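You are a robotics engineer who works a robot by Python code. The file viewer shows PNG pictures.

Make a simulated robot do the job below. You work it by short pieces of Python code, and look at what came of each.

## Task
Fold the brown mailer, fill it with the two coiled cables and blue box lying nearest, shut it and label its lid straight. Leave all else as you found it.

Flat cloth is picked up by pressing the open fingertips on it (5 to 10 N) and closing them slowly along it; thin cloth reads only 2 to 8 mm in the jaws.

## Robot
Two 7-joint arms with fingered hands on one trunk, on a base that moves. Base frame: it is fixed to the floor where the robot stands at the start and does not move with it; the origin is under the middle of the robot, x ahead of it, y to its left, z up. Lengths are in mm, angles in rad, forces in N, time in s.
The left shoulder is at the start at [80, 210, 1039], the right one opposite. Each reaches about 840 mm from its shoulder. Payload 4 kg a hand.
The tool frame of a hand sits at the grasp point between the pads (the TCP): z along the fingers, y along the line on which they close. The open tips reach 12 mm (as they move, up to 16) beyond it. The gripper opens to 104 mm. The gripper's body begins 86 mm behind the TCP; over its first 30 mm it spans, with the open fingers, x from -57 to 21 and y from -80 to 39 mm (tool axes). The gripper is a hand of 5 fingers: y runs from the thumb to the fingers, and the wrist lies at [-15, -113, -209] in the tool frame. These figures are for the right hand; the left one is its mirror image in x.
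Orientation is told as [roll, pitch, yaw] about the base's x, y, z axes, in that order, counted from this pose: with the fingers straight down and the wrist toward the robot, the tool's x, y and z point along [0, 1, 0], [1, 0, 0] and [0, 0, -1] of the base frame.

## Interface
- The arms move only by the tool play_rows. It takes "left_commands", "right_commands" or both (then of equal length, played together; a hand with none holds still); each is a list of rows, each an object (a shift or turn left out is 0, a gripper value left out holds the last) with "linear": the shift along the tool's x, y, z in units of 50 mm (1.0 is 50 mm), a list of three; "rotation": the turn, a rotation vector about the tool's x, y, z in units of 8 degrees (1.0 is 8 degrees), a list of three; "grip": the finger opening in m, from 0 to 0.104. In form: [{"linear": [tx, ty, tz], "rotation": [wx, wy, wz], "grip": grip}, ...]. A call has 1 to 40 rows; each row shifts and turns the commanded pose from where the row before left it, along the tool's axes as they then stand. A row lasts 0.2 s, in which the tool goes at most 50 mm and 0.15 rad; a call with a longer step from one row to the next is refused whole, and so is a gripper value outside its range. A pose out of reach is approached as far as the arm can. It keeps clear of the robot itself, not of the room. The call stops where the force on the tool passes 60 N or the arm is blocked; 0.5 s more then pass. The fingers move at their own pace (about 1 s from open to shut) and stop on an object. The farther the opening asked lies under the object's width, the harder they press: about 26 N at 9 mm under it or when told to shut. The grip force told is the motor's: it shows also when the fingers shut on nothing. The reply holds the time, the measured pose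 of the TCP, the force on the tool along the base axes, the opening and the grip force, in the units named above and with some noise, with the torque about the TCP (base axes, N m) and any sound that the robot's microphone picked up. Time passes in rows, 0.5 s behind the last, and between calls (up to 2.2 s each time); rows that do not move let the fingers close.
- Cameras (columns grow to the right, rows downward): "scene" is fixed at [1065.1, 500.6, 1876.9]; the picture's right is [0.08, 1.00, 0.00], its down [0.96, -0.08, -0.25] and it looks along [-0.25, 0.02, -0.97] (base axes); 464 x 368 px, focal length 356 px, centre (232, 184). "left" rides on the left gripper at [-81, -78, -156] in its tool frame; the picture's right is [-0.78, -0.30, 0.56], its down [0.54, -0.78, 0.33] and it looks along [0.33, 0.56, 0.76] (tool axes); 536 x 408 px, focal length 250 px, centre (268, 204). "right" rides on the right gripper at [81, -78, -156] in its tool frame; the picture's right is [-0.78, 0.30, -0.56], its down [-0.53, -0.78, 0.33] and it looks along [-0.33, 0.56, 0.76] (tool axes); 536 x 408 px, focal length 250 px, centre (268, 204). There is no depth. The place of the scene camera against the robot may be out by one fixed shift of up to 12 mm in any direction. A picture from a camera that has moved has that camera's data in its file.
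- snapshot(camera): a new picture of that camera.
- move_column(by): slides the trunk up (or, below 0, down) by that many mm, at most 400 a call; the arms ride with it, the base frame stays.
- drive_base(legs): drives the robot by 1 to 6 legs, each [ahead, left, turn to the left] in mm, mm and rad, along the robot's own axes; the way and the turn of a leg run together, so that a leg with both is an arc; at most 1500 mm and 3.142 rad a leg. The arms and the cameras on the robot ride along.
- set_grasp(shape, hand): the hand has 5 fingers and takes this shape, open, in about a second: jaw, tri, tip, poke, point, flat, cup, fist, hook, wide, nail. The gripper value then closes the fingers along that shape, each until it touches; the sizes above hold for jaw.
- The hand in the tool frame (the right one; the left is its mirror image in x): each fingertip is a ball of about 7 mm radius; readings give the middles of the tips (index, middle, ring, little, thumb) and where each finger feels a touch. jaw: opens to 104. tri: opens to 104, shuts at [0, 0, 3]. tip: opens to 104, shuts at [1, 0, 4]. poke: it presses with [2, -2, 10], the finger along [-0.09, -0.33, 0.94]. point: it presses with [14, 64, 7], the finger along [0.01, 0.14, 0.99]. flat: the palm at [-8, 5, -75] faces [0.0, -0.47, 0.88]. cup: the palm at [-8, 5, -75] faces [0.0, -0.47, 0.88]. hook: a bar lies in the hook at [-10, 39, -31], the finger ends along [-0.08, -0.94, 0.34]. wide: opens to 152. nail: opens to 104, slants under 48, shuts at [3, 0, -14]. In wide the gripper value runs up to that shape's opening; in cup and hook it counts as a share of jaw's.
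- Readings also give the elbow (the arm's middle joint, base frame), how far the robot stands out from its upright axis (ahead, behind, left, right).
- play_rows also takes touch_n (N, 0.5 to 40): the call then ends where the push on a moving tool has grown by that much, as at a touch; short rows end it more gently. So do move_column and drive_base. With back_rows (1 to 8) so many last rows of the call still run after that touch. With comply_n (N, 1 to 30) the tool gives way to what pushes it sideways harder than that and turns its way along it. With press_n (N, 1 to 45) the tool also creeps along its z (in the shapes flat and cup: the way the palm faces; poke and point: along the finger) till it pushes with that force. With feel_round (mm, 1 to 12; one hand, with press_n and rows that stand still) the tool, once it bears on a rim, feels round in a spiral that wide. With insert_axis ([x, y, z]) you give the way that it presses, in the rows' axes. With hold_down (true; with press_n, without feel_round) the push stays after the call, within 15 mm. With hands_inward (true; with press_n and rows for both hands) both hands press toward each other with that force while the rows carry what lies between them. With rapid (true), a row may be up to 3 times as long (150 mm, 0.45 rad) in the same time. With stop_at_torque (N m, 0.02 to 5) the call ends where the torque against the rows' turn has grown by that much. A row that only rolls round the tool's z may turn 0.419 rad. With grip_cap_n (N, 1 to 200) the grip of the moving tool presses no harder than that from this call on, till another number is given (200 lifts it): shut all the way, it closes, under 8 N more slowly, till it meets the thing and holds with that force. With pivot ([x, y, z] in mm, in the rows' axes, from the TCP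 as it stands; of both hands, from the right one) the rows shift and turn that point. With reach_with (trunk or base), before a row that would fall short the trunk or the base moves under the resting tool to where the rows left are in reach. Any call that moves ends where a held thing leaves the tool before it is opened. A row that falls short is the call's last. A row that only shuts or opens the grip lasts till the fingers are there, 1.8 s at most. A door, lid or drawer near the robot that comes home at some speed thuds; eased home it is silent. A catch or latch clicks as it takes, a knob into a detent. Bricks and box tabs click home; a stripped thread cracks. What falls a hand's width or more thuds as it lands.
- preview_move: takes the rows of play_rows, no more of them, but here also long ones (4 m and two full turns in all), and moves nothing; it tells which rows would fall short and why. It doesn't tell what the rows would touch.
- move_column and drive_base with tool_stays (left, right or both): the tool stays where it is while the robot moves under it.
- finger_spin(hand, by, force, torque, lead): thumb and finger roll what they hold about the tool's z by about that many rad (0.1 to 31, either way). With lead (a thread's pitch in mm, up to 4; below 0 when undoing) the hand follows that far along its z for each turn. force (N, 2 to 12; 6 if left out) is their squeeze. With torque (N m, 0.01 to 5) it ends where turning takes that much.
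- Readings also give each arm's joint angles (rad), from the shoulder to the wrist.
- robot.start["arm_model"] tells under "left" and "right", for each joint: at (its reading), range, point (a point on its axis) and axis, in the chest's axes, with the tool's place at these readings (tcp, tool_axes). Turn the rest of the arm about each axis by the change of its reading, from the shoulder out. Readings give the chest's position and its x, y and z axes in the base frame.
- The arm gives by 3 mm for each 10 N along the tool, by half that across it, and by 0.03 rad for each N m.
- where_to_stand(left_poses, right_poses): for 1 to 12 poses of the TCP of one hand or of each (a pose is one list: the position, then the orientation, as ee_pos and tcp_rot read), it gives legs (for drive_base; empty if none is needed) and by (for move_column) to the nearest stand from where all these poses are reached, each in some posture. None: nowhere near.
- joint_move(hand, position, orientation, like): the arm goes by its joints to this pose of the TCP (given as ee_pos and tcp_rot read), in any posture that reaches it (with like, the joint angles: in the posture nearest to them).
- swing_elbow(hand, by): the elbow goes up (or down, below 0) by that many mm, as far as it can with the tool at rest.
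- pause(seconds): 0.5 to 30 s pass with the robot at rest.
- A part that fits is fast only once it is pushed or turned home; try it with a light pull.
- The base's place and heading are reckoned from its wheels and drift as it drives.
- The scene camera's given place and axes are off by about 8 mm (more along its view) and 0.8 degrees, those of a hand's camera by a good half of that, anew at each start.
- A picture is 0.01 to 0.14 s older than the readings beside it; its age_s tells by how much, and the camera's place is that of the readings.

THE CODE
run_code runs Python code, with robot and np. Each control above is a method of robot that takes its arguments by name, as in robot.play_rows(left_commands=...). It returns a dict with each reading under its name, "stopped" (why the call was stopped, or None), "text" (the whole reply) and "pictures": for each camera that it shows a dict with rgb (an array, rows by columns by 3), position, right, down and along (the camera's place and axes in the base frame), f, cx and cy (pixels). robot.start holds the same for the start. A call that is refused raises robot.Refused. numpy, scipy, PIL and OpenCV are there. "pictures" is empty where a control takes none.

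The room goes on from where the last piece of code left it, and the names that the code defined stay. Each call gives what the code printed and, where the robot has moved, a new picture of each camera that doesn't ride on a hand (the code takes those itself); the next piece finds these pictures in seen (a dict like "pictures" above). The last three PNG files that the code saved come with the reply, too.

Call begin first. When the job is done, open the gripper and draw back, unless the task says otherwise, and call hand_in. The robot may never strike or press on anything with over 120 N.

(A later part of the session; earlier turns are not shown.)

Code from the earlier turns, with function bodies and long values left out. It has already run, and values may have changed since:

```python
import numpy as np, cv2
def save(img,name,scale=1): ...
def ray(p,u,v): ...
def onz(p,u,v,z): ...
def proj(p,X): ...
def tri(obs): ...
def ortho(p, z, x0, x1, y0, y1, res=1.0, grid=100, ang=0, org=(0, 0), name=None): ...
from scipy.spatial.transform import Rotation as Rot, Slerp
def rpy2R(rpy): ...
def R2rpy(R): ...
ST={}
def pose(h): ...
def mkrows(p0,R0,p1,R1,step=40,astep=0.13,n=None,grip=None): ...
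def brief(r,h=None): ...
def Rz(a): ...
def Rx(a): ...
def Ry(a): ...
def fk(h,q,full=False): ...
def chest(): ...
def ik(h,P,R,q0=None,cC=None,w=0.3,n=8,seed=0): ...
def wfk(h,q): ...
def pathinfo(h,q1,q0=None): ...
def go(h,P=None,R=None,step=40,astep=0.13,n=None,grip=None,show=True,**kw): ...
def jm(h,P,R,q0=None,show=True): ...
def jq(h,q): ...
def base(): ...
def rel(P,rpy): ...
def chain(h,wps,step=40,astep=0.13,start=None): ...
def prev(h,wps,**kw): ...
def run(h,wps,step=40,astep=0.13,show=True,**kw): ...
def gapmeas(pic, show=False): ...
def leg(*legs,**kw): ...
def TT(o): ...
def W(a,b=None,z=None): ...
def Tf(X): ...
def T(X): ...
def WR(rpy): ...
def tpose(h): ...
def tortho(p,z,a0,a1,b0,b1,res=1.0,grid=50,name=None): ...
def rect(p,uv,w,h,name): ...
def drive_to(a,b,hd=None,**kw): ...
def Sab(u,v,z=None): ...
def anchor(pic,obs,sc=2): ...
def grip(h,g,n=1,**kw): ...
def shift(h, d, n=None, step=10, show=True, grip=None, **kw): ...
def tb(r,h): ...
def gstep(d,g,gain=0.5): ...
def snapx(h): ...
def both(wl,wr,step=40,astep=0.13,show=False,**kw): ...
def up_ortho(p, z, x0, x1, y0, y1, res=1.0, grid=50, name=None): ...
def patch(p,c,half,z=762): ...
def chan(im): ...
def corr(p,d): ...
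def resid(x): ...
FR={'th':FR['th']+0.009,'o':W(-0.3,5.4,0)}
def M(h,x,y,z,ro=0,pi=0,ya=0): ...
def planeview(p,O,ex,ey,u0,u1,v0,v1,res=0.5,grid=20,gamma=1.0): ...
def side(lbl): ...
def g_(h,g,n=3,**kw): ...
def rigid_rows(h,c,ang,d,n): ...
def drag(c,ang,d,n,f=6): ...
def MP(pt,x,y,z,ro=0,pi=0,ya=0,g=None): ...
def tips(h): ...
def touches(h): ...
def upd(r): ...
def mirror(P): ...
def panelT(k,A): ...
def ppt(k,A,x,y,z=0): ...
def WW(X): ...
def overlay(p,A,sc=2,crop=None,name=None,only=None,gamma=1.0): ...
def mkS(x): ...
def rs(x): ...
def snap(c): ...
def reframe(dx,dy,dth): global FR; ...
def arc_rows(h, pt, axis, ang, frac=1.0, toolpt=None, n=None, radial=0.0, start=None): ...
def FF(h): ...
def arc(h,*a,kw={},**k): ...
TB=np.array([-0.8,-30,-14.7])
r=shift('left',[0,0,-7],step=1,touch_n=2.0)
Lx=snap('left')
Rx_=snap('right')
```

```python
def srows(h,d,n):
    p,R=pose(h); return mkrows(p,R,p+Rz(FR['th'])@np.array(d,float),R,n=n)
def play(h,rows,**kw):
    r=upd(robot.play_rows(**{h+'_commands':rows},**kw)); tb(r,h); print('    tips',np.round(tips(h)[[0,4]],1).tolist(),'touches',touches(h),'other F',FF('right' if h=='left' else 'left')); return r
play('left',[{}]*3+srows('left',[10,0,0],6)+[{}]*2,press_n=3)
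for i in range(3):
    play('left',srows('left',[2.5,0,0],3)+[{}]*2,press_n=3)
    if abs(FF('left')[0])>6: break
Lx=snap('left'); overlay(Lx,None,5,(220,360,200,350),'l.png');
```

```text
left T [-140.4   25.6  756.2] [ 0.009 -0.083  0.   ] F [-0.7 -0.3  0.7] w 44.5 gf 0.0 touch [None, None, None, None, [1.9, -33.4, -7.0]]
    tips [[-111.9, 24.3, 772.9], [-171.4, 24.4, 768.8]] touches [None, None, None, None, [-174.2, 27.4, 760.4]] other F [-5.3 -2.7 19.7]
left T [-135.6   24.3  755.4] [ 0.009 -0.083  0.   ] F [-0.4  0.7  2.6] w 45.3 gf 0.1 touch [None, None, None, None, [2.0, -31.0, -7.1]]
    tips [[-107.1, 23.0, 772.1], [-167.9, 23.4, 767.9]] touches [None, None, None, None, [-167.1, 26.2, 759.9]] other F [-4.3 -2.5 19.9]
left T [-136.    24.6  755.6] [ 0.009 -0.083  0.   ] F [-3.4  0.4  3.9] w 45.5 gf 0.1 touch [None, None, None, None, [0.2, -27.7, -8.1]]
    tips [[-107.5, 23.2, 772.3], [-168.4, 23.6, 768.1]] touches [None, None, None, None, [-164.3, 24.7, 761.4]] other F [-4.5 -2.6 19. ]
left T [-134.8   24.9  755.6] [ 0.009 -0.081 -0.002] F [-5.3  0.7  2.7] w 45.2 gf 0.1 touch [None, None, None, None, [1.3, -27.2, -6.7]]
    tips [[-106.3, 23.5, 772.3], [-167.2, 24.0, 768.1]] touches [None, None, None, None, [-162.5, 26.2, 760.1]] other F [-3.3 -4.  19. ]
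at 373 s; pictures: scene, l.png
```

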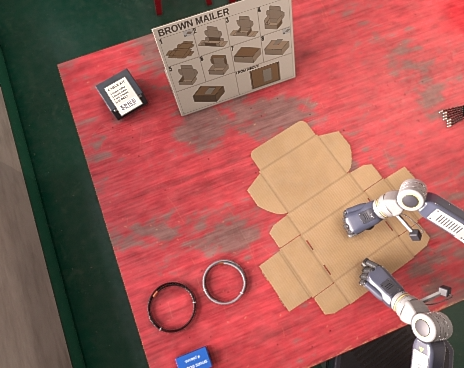

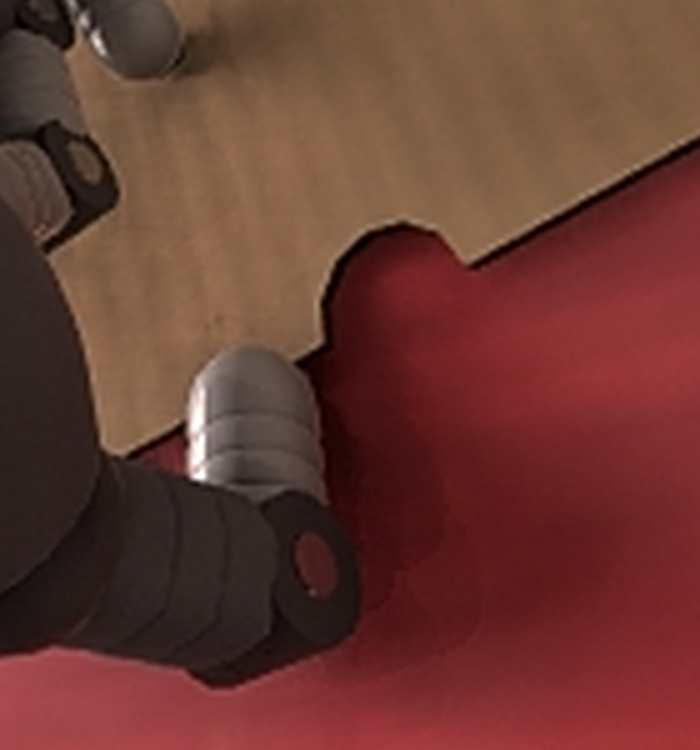

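```python
play('left',srows('left',[2.0,0,0],2)+[{}]*3)
def mom(h,c,ax):
    # moment of the tool's force about the hinge, radial force, from the touch point
    t=[q for q in (touches(h) or []) if q is not None]
    if not t: return None
    v=np.mean(t,0)-np.array(c); ax=np.array(ax,float); v-=ax*(v@ax); F=-FF(h)
    return 'ang %.1f r %.1f M %.3f Frad %.1f'%(np.degrees(np.arctan2(v[2],-v[0] if ax[1]>0 else v[0] if ax[1]<0 else v[1]*ax[0])),np.linalg.norm(v),np.cross(v,F)@ax/1000,-F@v/np.linalg.norm(v))
for i in range(8):
    r=upd(robot.play_rows(left_commands=arc_rows('left',(-83,0,762),(0,1,0),3,1.0,toolpt=[1,-27,-7],n=3)+[{}]*4))
    print(FF('left'),touches('left'),mom('left',(-83,0,762),(0,1,0)))
    if touches('left') is None: break
Lx=snap('left'); overlay(Lx,{'x':2},2,None,'l.png');
```

```text
left T [-134.1   24.7  757. ] [ 0.008 -0.08  -0.003] F [-9.8 -0.4  4.3] w 45.1 gf 0.1 touch [None, None, None, None, [2.1, -25.2, -7.6]]
    tips [[-105.6, 23.3, 773.6], [-166.4, 23.8, 769.6]] touches [None, None, None, None, [-159.8, 26.8, 762.6]] other F [-0.8 -2.  17.3]
[-6.8  1.2  1.5] [[-107.8, 19.1, 764.4], None, None, None, [-161.4, 25.6, 763.9]] ang 2.4 r 51.6 M -0.063 Frad 6.9
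[-8.2  1.6  0.4] [[-104.9, 21.3, 764.2], None, None, None, [-156.7, 28.4, 767.3]] ang 4.5 r 47.9 M 0.012 Frad 8.2
[-4.9  0.4 -1. ] [None, None, None, None, [-156.7, 28.0, 771.7]] ang 7.5 r 74.3 M 0.121 Frad 4.7
[0.3 0.2 0.2] None None
at 380 s; pictures: scene, l.png
```

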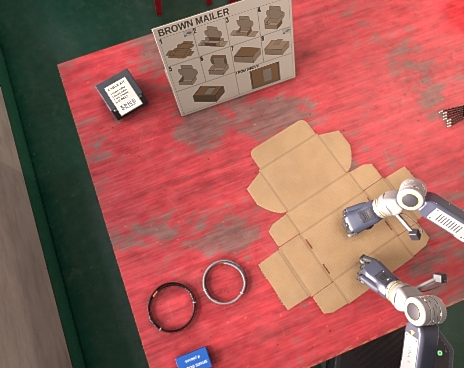

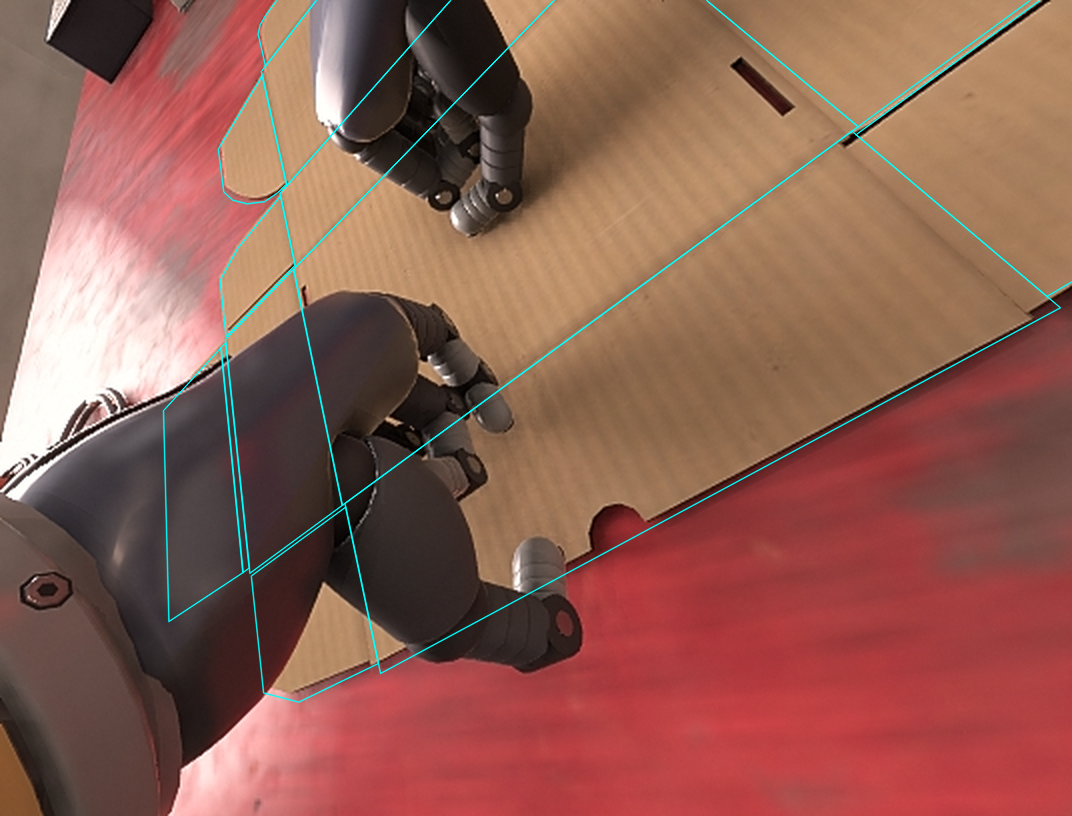

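```python
S=snap('scene'); e1=Tf(onz(S,935/3,1100/3,760)); e2=Tf(onz(S,1390/3,893/3,760)); print(e1,e2)
ea=np.arctan2(-(e1-e2)[0],(e1-e2)[1]); print('table normal angle',ea,'dist',e1[:2]@[np.cos(ea),np.sin(ea)])
both([(pose('left')[0]+[0,0,50],None)],[(pose('right')[0]+[0,0,60],None)])
upd(robot.set_grasp(shape='nail',hand='right')); g_('right',0.05); g_('left',0.05); print(ST['right_fingertips'],ST['left_fingertips'])
IL=np.array([-0.7,31.3,-12]); IR=np.array([0.7,31.3,-12])
wl=[MP(IL,108,255,790,0,0.14,-0.05)]; wr=[M('r',20,-150,830,0,0,0.7),MP(IR,108,-250,790,0,0.14,-0.05)]
if prev('left',wl) and prev('right',wr): both(wl,wr,show=True)
for h in('left','right'):
    shift(h,[0,0,-26],step=3,touch_n=2); print(np.round(tips(h)[[0,4]],1),touches(h))
Lx=snap('left');Rx_=snap('right'); overlay(Lx,{'x':5,'y':3},2,None,'l.png');overlay(Rx_,{'x':5,'y':3},2,None,'r.png');
```

```text
[-231.10027538  328.21582713  760.        ] [-337.09964856 -163.07520238  760.        ]
table normal angle -0.21249939595243839 dist -295.1240421859169
[[1.2, 32.0, -12.9], [-8.8, -4.3, -46.5], [-25.0, -6.9, -54.9], [-36.7, -8.0, -61.9], [0.6, -32.8, -12.7]] [[-1.0, 32.2, -11.9], [9.1, -4.2, -47.1], [25.0, -8.0, -55.1], [37.8, -7.2, -62.2], [-0.9, -32.8, -13.3]]
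8 every row is in reach
12 every row is in reach
left T [ 74.1 254.6 782.3] [ 0.005  0.141 -0.052] F [-0.2 -0.1 -0.3] w 50.1 gf 0.0 touch None
right T [  75.7 -249.8  784.9] [-0.001  0.142 -0.056] F [-0.7 -0.1  0.1] w 50.2 gf 0.1 touch None
left T [ 75.5 256.7 760.7] [ 0.005  0.141 -0.051] F [0.1 0.6 0.4] w 50.0 gf 0.0 touch [[-3.5, 29.7, -4.9], None, None, None, None]
  STOPPED stopped in row 9 (left hand): the force on the tool changed by as much as was asked; the commanded pose now lies on the row's line, as far along as the tool got
[[109.2 253.7 769.3]
 [ 44.9 257.3 778.5]] [[105.4, 251.6, 761.4], None, None, None, None]
right T [  75.3 -249.2  760.6] [-0.003  0.14  -0.054] F [ 0.2 -0.2  0.5] w 50.2 gf 0.1 touch [[3.4, 29.1, -5.3], None, None, None, None]
[[ 108.8 -249.8  768.9]
 [  44.6 -246.9  777.8]] [[105.0, -247.4, 761.8], None, None, None, None]
at 393 s; pictures: scene, l.png, r.png
```

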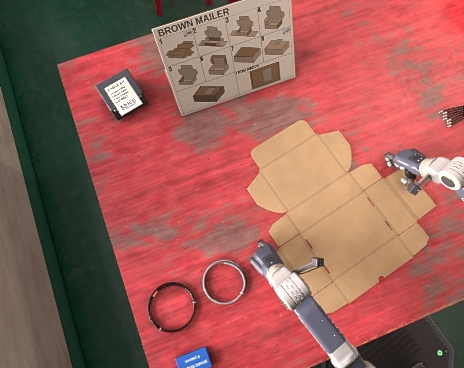

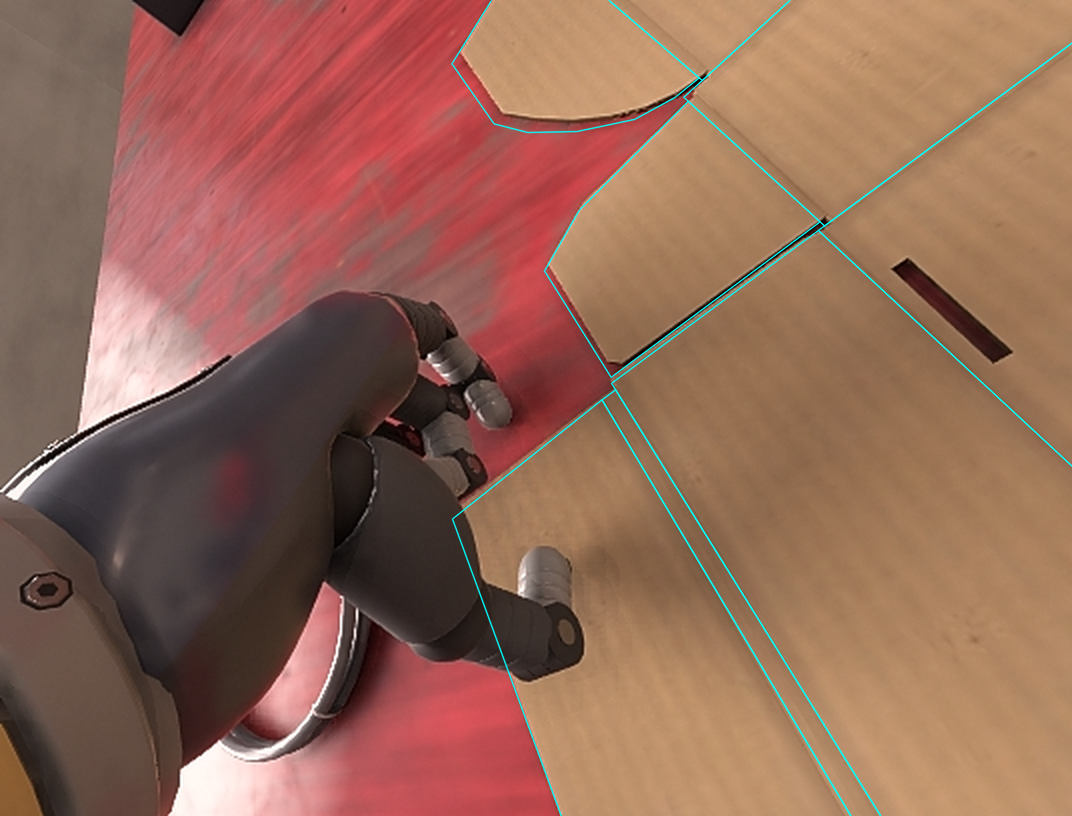

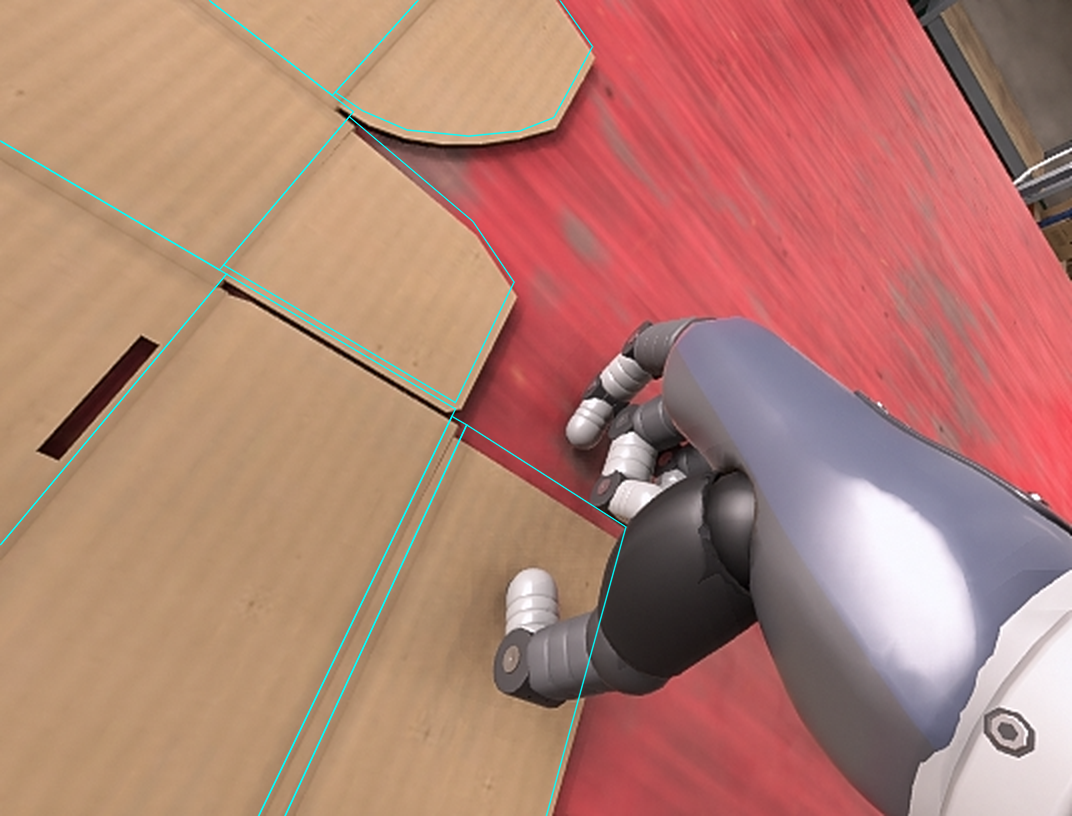

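```python
r=upd(robot.play_rows(left_commands=[{}]*2+srows('left',[-19,0,0],8),right_commands=[{}]*2+srows('right',[-27,0,0],8),press_n=2.5)); tb(r,'left'); tb(r,'right')
r=drag([85,0,762],-0.195,[-70,8,0],24,f=2.5)
S=snap('scene'); overlay(S,None,3,(200,464,100,368),'a.png'); up_ortho(S,762,-400,420,-400,400,1,50,'b.png');
```

```text
left T [ 56.2 255.4 759.5] [ 0.005  0.137 -0.048] F [1.1 0.  2.8] w 50.1 gf 0.0 touch [[-2.5, 29.6, -4.8], None, None, None, None]
right T [  47.8 -249.6  759.8] [-0.003  0.137 -0.054] F [ 1.  -0.8  2.5] w 50.3 gf 0.1 touch [[2.5, 29.7, -4.6], None, None, None, None]
left T [ 36.  264.6 759.3] [ 0.006  0.134 -0.242] F [ 0.4 -0.2  3.3] w 50.0 gf 0.1 touch [[-3.1, 29.5, -5.1], None, None, None, None]
right T [ -69.3 -230.8  759.8] [-0.007  0.136 -0.244] F [ 0.6 -0.2  2.8] w 50.5 gf 0.1 touch [[3.4, 28.1, -5.1], None, None, None, None]
at 402 s; pictures: scene, a.png, b.png
```

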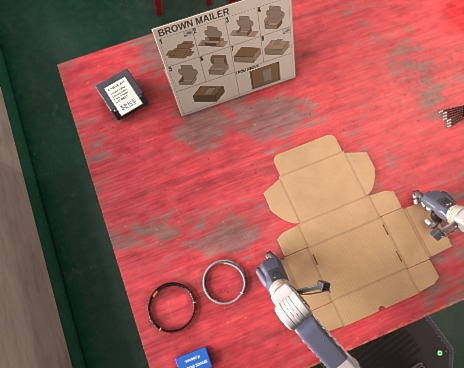

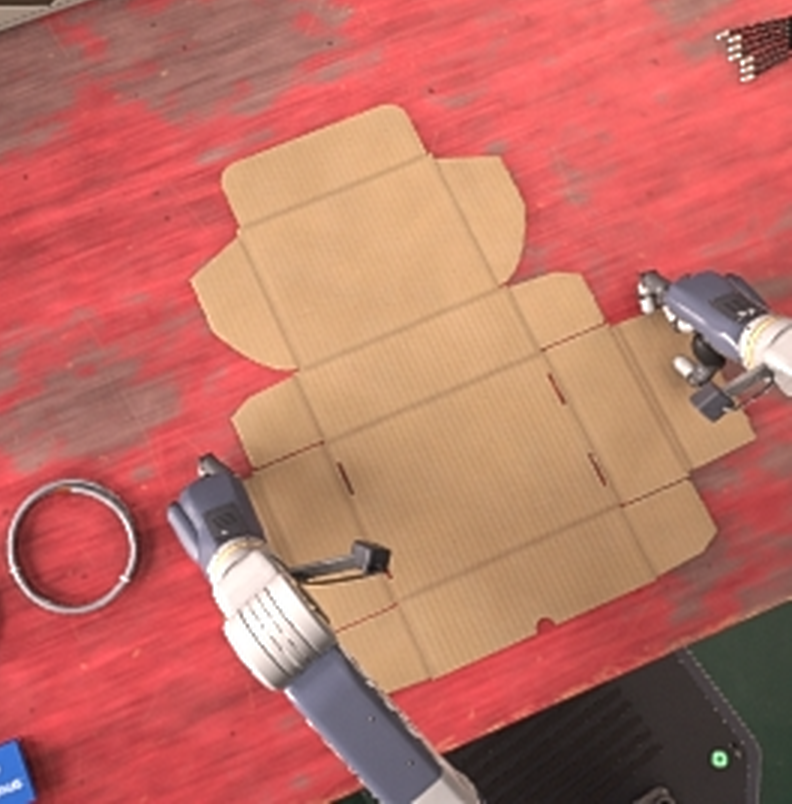

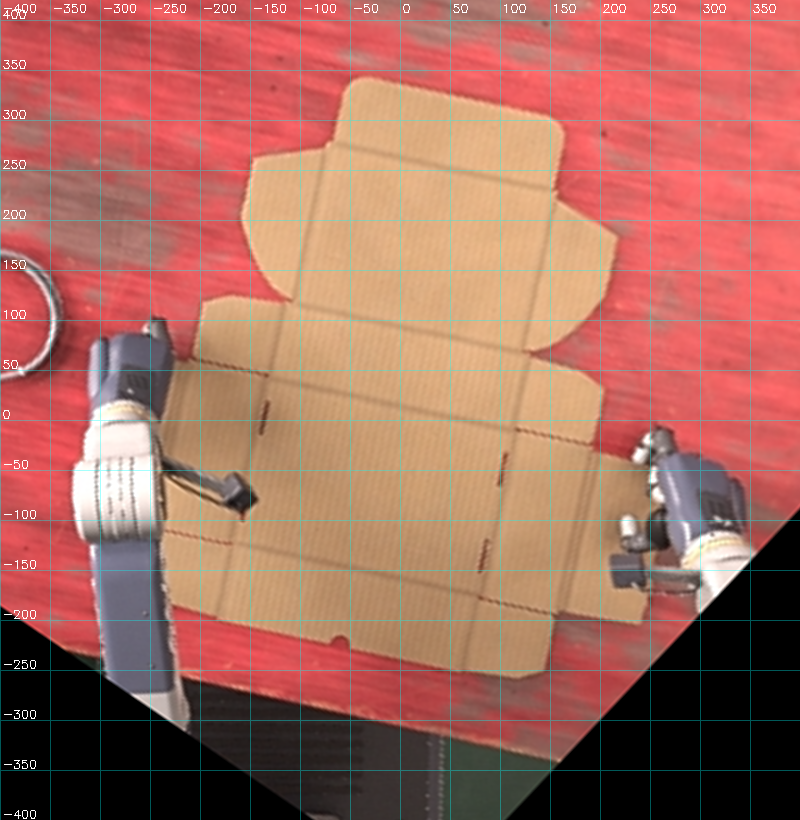

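```python
r=drag([85,0,762],-0.003,[-105*np.cos(ea),-105*np.sin(ea),0],24,f=2.5)
both([(pose('left')[0]+[0,0,12]+Rz(FR['th'])@[8,0,0],None),(pose('left')[0]+[0,0,130],None)],[(pose('right')[0]+[0,0,12]+Rz(FR['th'])@[8,0,0],None),(pose('right')[0]+[0,0,130],None)])
reframe(-166,44,ea)
print(T(base()[0]),base()[1]-FR['th'])
drive_to(-490,0,0)
both([rel([430,220,930],[0,0,-0.2])],[rel([430,-220,930],[0,0,0.2])],show=True)
S=snap('scene'); up_ortho(S,762,-250,420,-350,350,1,50,'b.png');
Lx=snap('left');Rx_=snap('right'); overlay(Lx,{},2,None,'l.png');overlay(Rx_,{},2,None,'r.png');
```

```text
left T [-65.5 289.2 759.6] [ 0.006  0.133 -0.243] F [0.6 0.3 2.1] w 50.1 gf 0.1 touch [[-2.8, 29.1, -5.2], None, None, None, None]
right T [-172.6 -204.9  759.4] [-0.006  0.133 -0.252] F [0.7 0.7 1.7] w 50.0 gf 0.0 touch [[4.0, 28.5, -5.0], None, None, None, None]
[-382.4 -123.5    0. ] -6.080610174072822
base [-492.1    2.1] -6.2936 stopped None dt 2.6 [573.0, 270.0, 367.0, 379.0]
left T [-61.8 218.1 930.9] [ 0.002 -0.002 -0.21 ] F [-0.1 -1.1  0.8] w 50.0 gf 0.0 touch None
right T [ -66.3 -221.8  930.1] [-0.004 -0.002  0.189] F [0.2 0.2 0. ] w 50.2 gf 0.1 touch None
at 413 s; pictures: scene, b.png, l.png, r.png
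```

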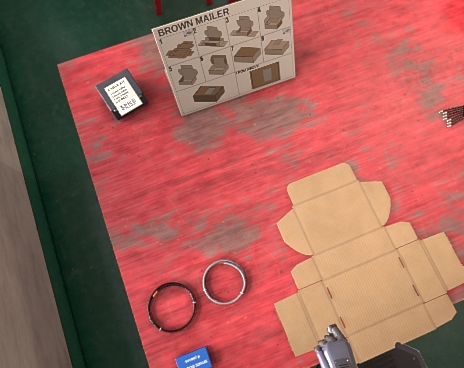

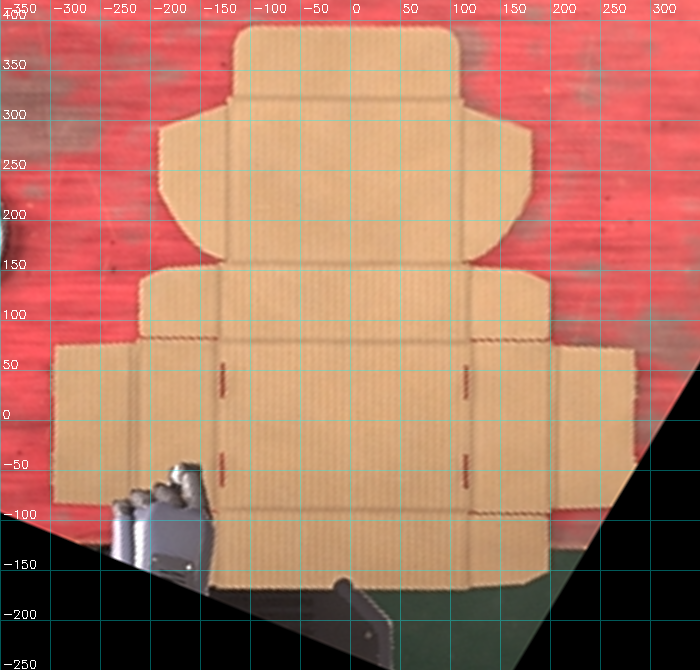

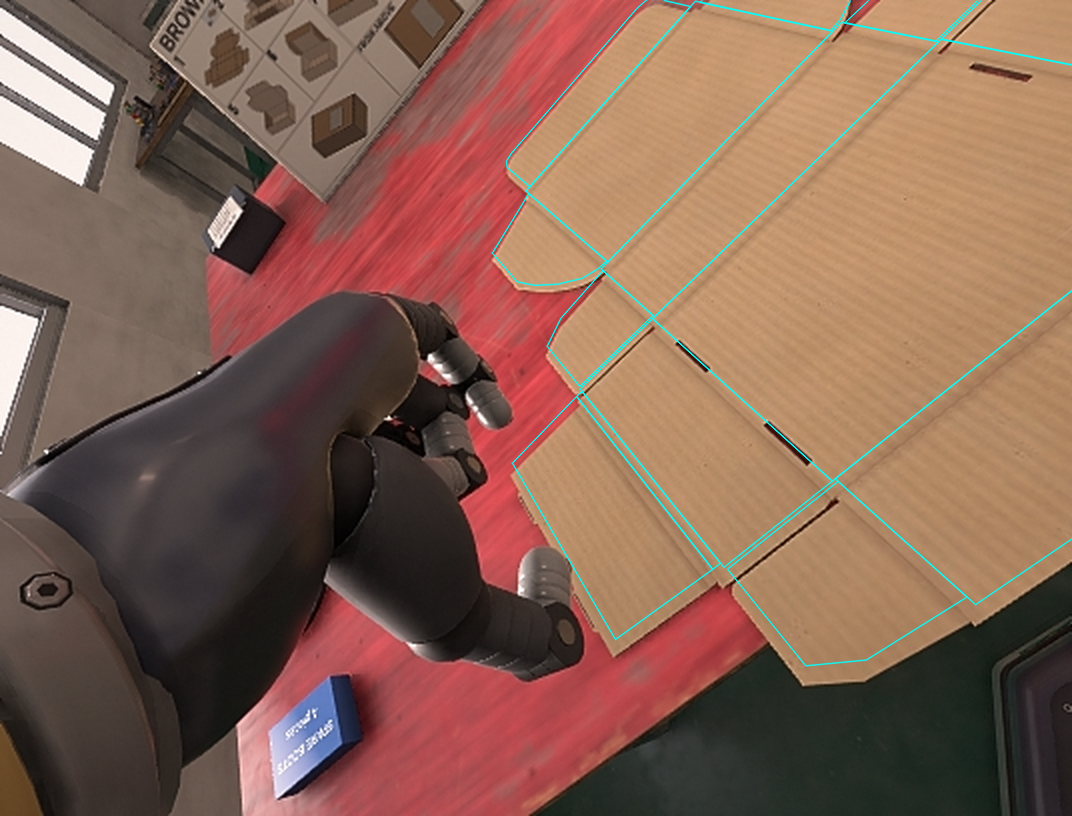

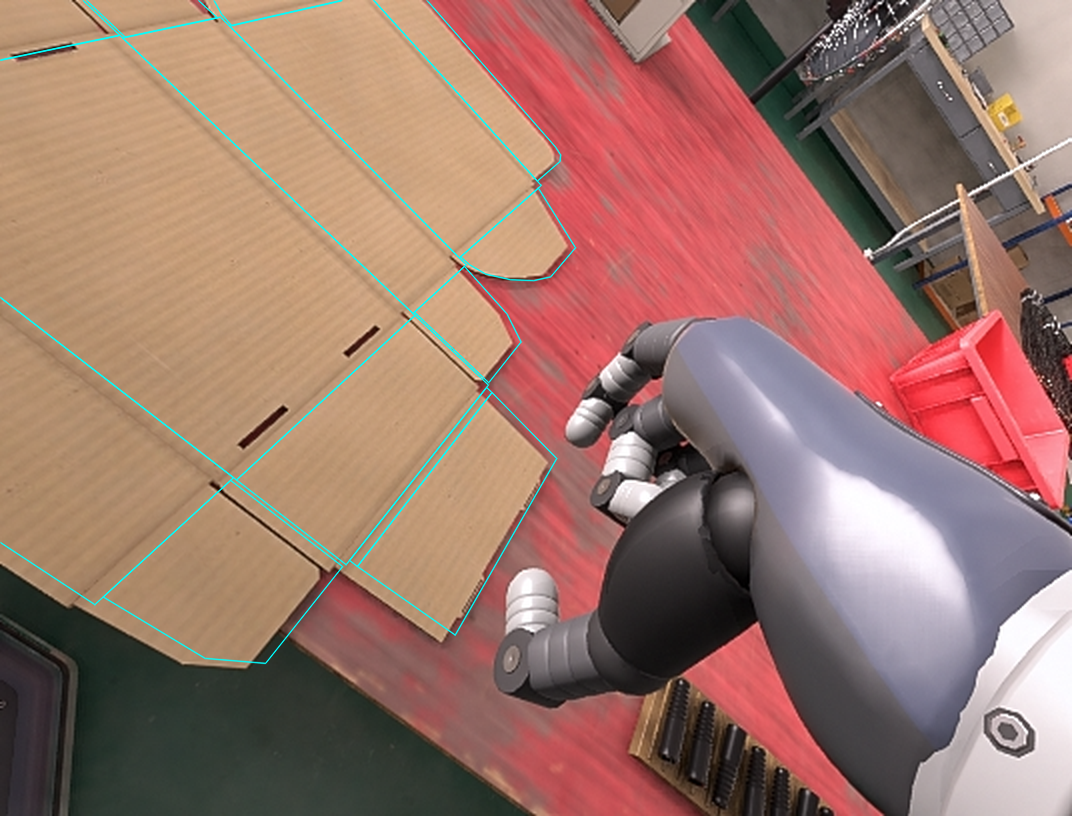

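```python
SLOTS=[(-44.6,121.5),(44.6,121.5),(-44.6,-121.5),(44.6,-121.5)]
def slotfit(pics,A=None,apply=False,srch=16):
    A=A or {}; P=[];Q=[]
    for p in pics:
        for s in SLOTS:
            c=ppt('base',A,*s); im=up_ortho(p,762,c[0]-20-srch,c[0]+20+srch,c[1]-6-srch,c[1]+6+srch,0.5,0).astype(np.float32)
            if (im.sum(2)<3).any(): continue
            g=im[...,1]; t=np.ones((80,24),np.float32); t[6:74,7:17]=0; t=cv2.GaussianBlur(t,(0,0),1.5)
            m=cv2.matchTemplate(g,t,cv2.TM_CCOEFF_NORMED); _,mx,_,(u,v)=cv2.minMaxLoc(m)
            if mx<0.8: continue
            P.append(s); Q.append((c[0]+srch-v*0.5,c[1]+srch-u*0.5))
    P=np.array(P);Q=np.array(Q)
    if len(P)<2: print('slots',P,Q); return None
    a0,b0=P.mean(0),Q.mean(0); H=(P-a0).T@(Q-b0); th=np.arctan2(H[0,1]-H[1,0],H[0,0]+H[1,1]); o=b0-Rz(th)[:2,:2]@a0
    print('slots n',len(P),'x,y',np.round(o,1),'th',round(th,4),'res',np.round(np.abs(Q-(P@Rz(th)[:2,:2].T+o)).max(),1))
    if apply: reframe(o[0],o[1],th)
    return dict(x=o[0],y=o[1],th=th)
slotfit([Lx,Rx_],apply=True)
upd(robot.set_grasp(shape='fist',hand='right'))
g_('left',0.046); TB=np.array([-0.8,-30.5,-14.5])
wl=[MP(TB,-185,50,800,0,-0.38,0)]; wr=[M('r',15,-55,800,0,0,1.3)]
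if prev('left',wl) and prev('right',wr): both(wl,wr,show=True)
print(ST['left_joint angles'],T(ST['left_elbow']),ST['right_joint angles'],T(ST['right_elbow']))
r=shift('right',[0,0,-55],step=5,touch_n=2)
play('right',[{}]*6,press_n=12,hold_down=True)
wl=[MP(TB,-185,50,750,0,-0.40,0),MP(TB,-153,50,750,0,-0.40,0)]
if prev('left',wl): run('left',wl,step=8,show=False,touch_n=3); tb(ST,'left'); print(tips('left'))
Lx=snap('left');Rx_=snap('right'); overlay(Lx,{},2,None,'l.png');overlay(Rx_,{},2,None,'r.png');
```

```text
slots n 4 x,y [-8.4  6. ] th 0.0009 res 1.0
6 every row is in reach
9 every row is in reach
left T [-149.8   48.   797.7] [-0.006 -0.383  0.004] F [ 0.5  0.3 -0.7] w 44.7 gf 0.0 touch None
right T [ 14.8 -53.6 800.1] [ 0.004 -0.002  1.296] F [-0.3  0.6 -0.3] w 95.9 gf 0.1 touch None
[-0.093, -0.569, -0.658, 2.133, -1.068, -0.88, 0.894] [-580.2  236.1  906.1] [0.489, 0.724, -0.97, 1.419, 1.056, -1.363, -0.773] [-248.7 -317.9  917.6]
right T [ 13.5 -56.3 751.4] [0.    0.    1.295] F [-0.8 -0.2  1.2] w 95.9 gf 0.1 touch [None, None, None, None, [16.2, 15.8, -11.9]]
  STOPPED stopped in row 11 (right hand): the force on the tool changed by as much as was asked; the commanded pose now lies on the row's line, as far along as the tool got
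right T [ 14.6 -56.3 749.6] [ 0.002 -0.016  1.3  ] F [-2.3 -1.8 11.6] w 95.9 gf 0.0 touch [None, None, None, None, [16.2, 16.5, -12.5]]
    tips [[7.7, -60.6, 807.0], [1.7, -33.6, 771.3]] touches [None, None, None, None, [3.4, -36.2, 762.4]] other F [0.5 0.5 0.4]
3 every row is in reach
left T [-118.5   50.8  749.1] [-0.003 -0.398  0.001] F [0.7 0.2 0.7] w 44.7 gf 0.1 touch None
[[ -95.44601055   49.64061485  774.07725693]
 [-140.58748607   60.00911266  790.86539085]
 [-147.18331546   75.92859433  796.72330328]
 [-149.19250821   86.44849379  803.54934605]
 [-152.49339317   49.00272615  750.31112065]]
at 426 s; pictures: scene, l.png, r.png
```

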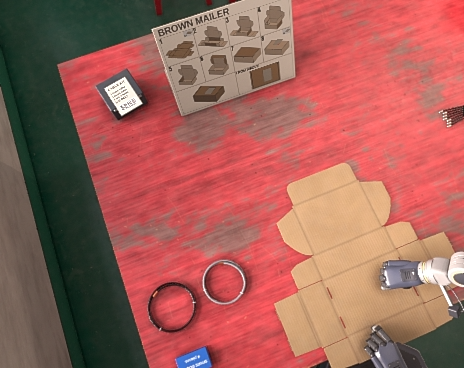

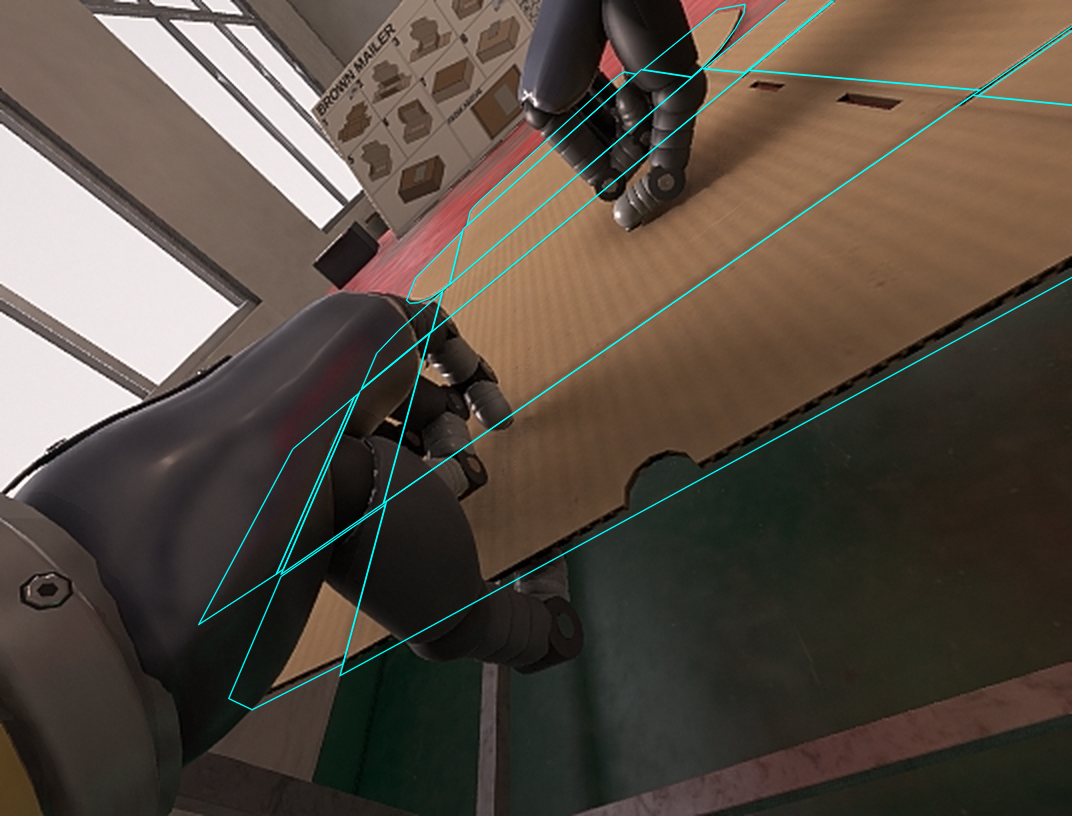

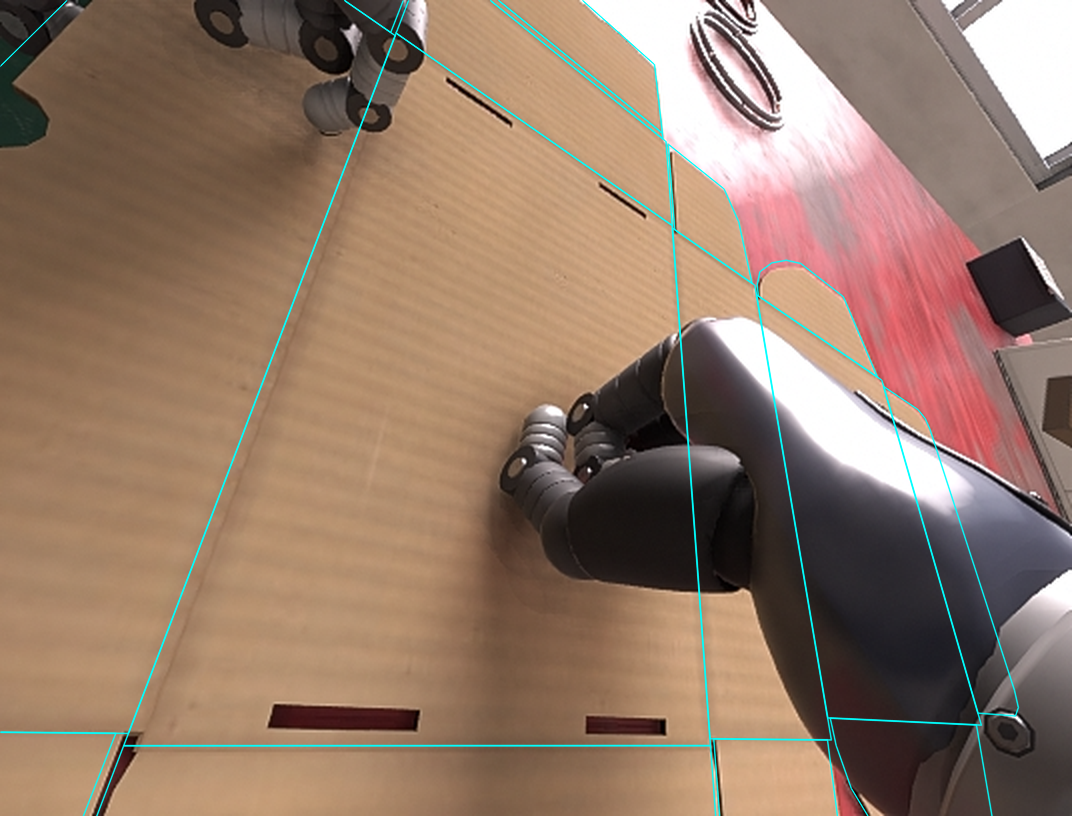

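```python
shift('left',[3,0,0],step=2,show=False)
HF=(-82.5,0,761)
for i,a in enumerate((12,15,15,15,15,20)):
    r=upd(robot.play_rows(left_commands=arc_rows('left',HF,(0,1,0),a,0.3,toolpt=TB)+[{}]*4))
    print(FF('left'),FF('right'),touches('left'),mom('left',HF,(0,1,0)),r['stopped'])
    if touches('left') is None or np.linalg.norm(FF('left'))>12: break
Lx=snap('left');Rx_=snap('right'); overlay(Lx,{'x':2.5,'front':90},2,None,'l.png');overlay(Rx_,{'x':2.5,'front':90},2,None,'r.png');
```

```text
[ 0.1  1.2 -3.6] [-1.6  0.3 12.1] [None, None, None, None, [-147.5, 50.7, 769.9]] ang 7.8 r 65.6 M 0.233 Frad -0.6 None
[-0.1  2.  -4.7] [-1.7 -0.4 12.7] [None, None, None, None, [-144.6, 50.7, 783.4]] ang 19.8 r 66.0 M 0.294 Frad -1.5 None
[-1.8  1.7 -4.3] [ 0.8 -0.6 11.7] [None, None, None, None, [-137.4, 50.8, 800.8]] ang 35.9 r 67.8 M 0.308 Frad -1.1 None
[-1.3  0.3 -4.2] [ 0.5  0.3 12.3] [None, None, None, None, [-124.8, 53.2, 812.1]] ang 50.4 r 66.3 M 0.244 Frad -2.4 None
[-2.9  0.7 -3.1] [1.4 1.8 9.9] [None, None, None, None, [-109.9, 50.9, 823.5]] ang 66.3 r 68.2 M 0.266 Frad -1.7 None
[-3.9 -0.3 -1.9] [ 2.2  0.4 12.7] [None, None, None, None, [-86.4, 52.0, 829.2]] ang 86.7 r 68.3 M 0.273 Frad -1.7 None
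at 440 s; pictures: scene, l.png, r.png
```

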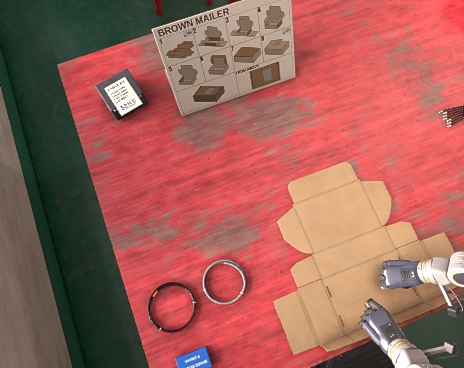

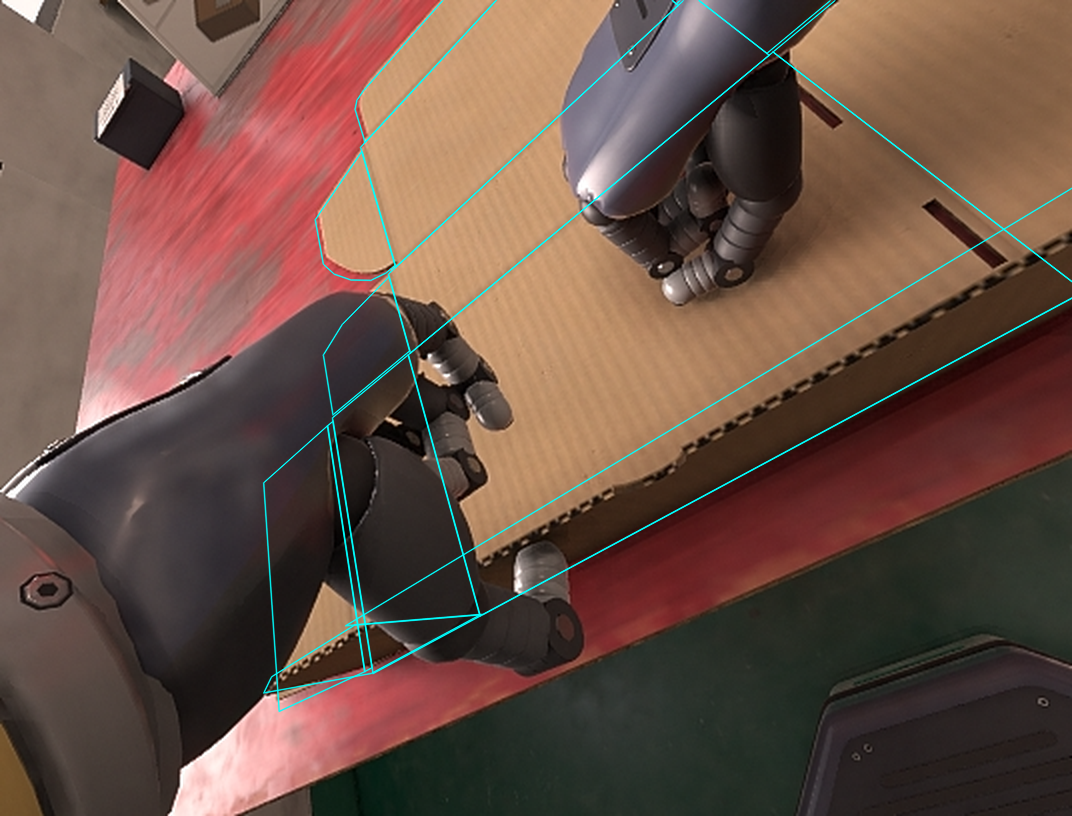

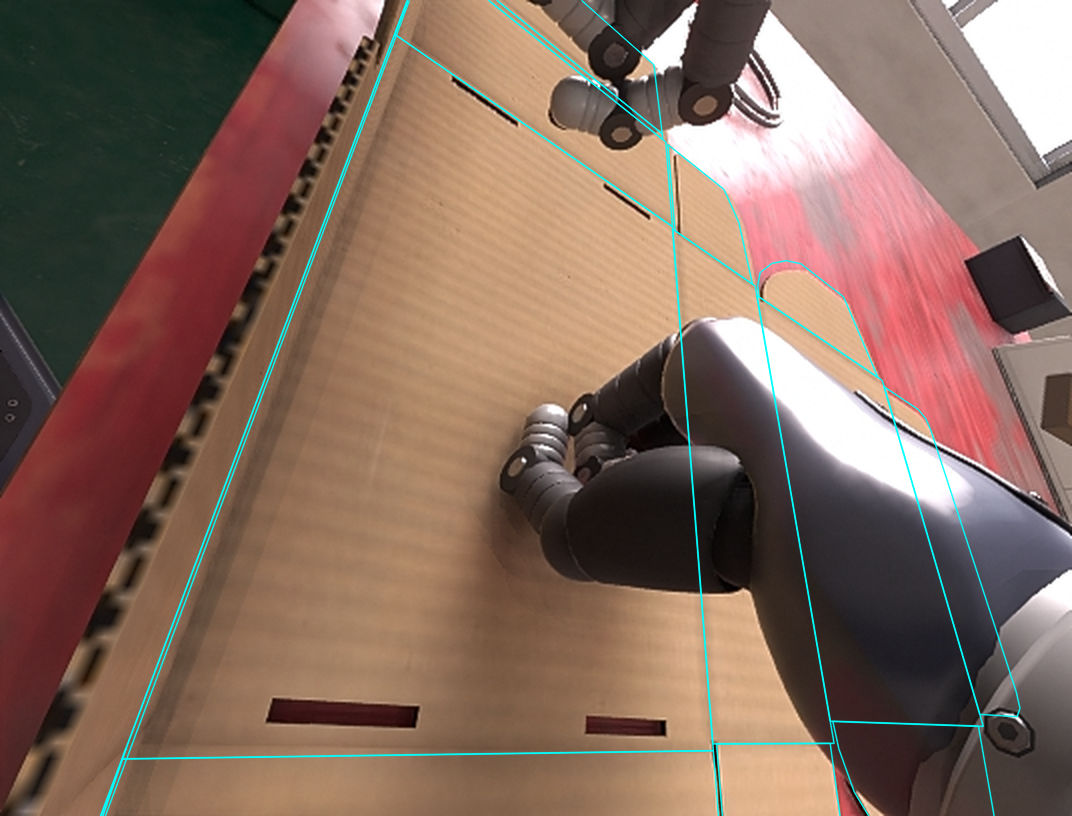

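```python
for i,a in enumerate((-5,-5,-5,-5,-6,-8,-8)):
    r=upd(robot.play_rows(left_commands=arc_rows('left',HF,(0,1,0),a,0.3,toolpt=TB)+[{}]*4))
    print(FF('left'),np.round(tips('left')[4],1),touches('left'),mom('left',HF,(0,1,0)),r['stopped'])
    if touches('left') is None: break
Lx=snap('left');Rx_=snap('right'); overlay(Lx,{'x':3,'front':65},2,None,'l.png');overlay(Rx_,{'x':3,'front':65},2,None,'r.png');
```

```text
[-1.5  0.8 -0.9] [-97.3  50.3 828.9] [None, None, None, None, [-92.0, 50.9, 829.2]] ang 82.1 r 68.9 M 0.111 Frad -0.7 None
[-1.8  0.5 -0.4] [-104.7   50.9  825.5] [None, None, None, None, [-98.4, 50.0, 826.0]] ang 76.3 r 66.9 M 0.123 Frad 0.0 None
[-2.   0.1 -1. ] [-109.7   51.2  824.5] [None, None, None, None, [-103.4, 51.8, 826.8]] ang 72.4 r 69.0 M 0.152 Frad -0.3 None
[-1.2  0.2 -1.4] [-115.8   50.3  821.5] [None, None, None, None, [-109.6, 50.3, 823.1]] ang 66.4 r 67.8 M 0.112 Frad -0.8 None
[-1.4 -0.3  0.3] [-121.5   51.1  818. ] [None, None, None, None, [-115.0, 51.3, 821.2]] ang 61.6 r 68.4 M 0.075 Frad 0.9 None
[ 0.1 -0.7  0.2] [-128.9   52.   812.3] None None None
at 448 s; pictures: scene, l.png, r.png
```

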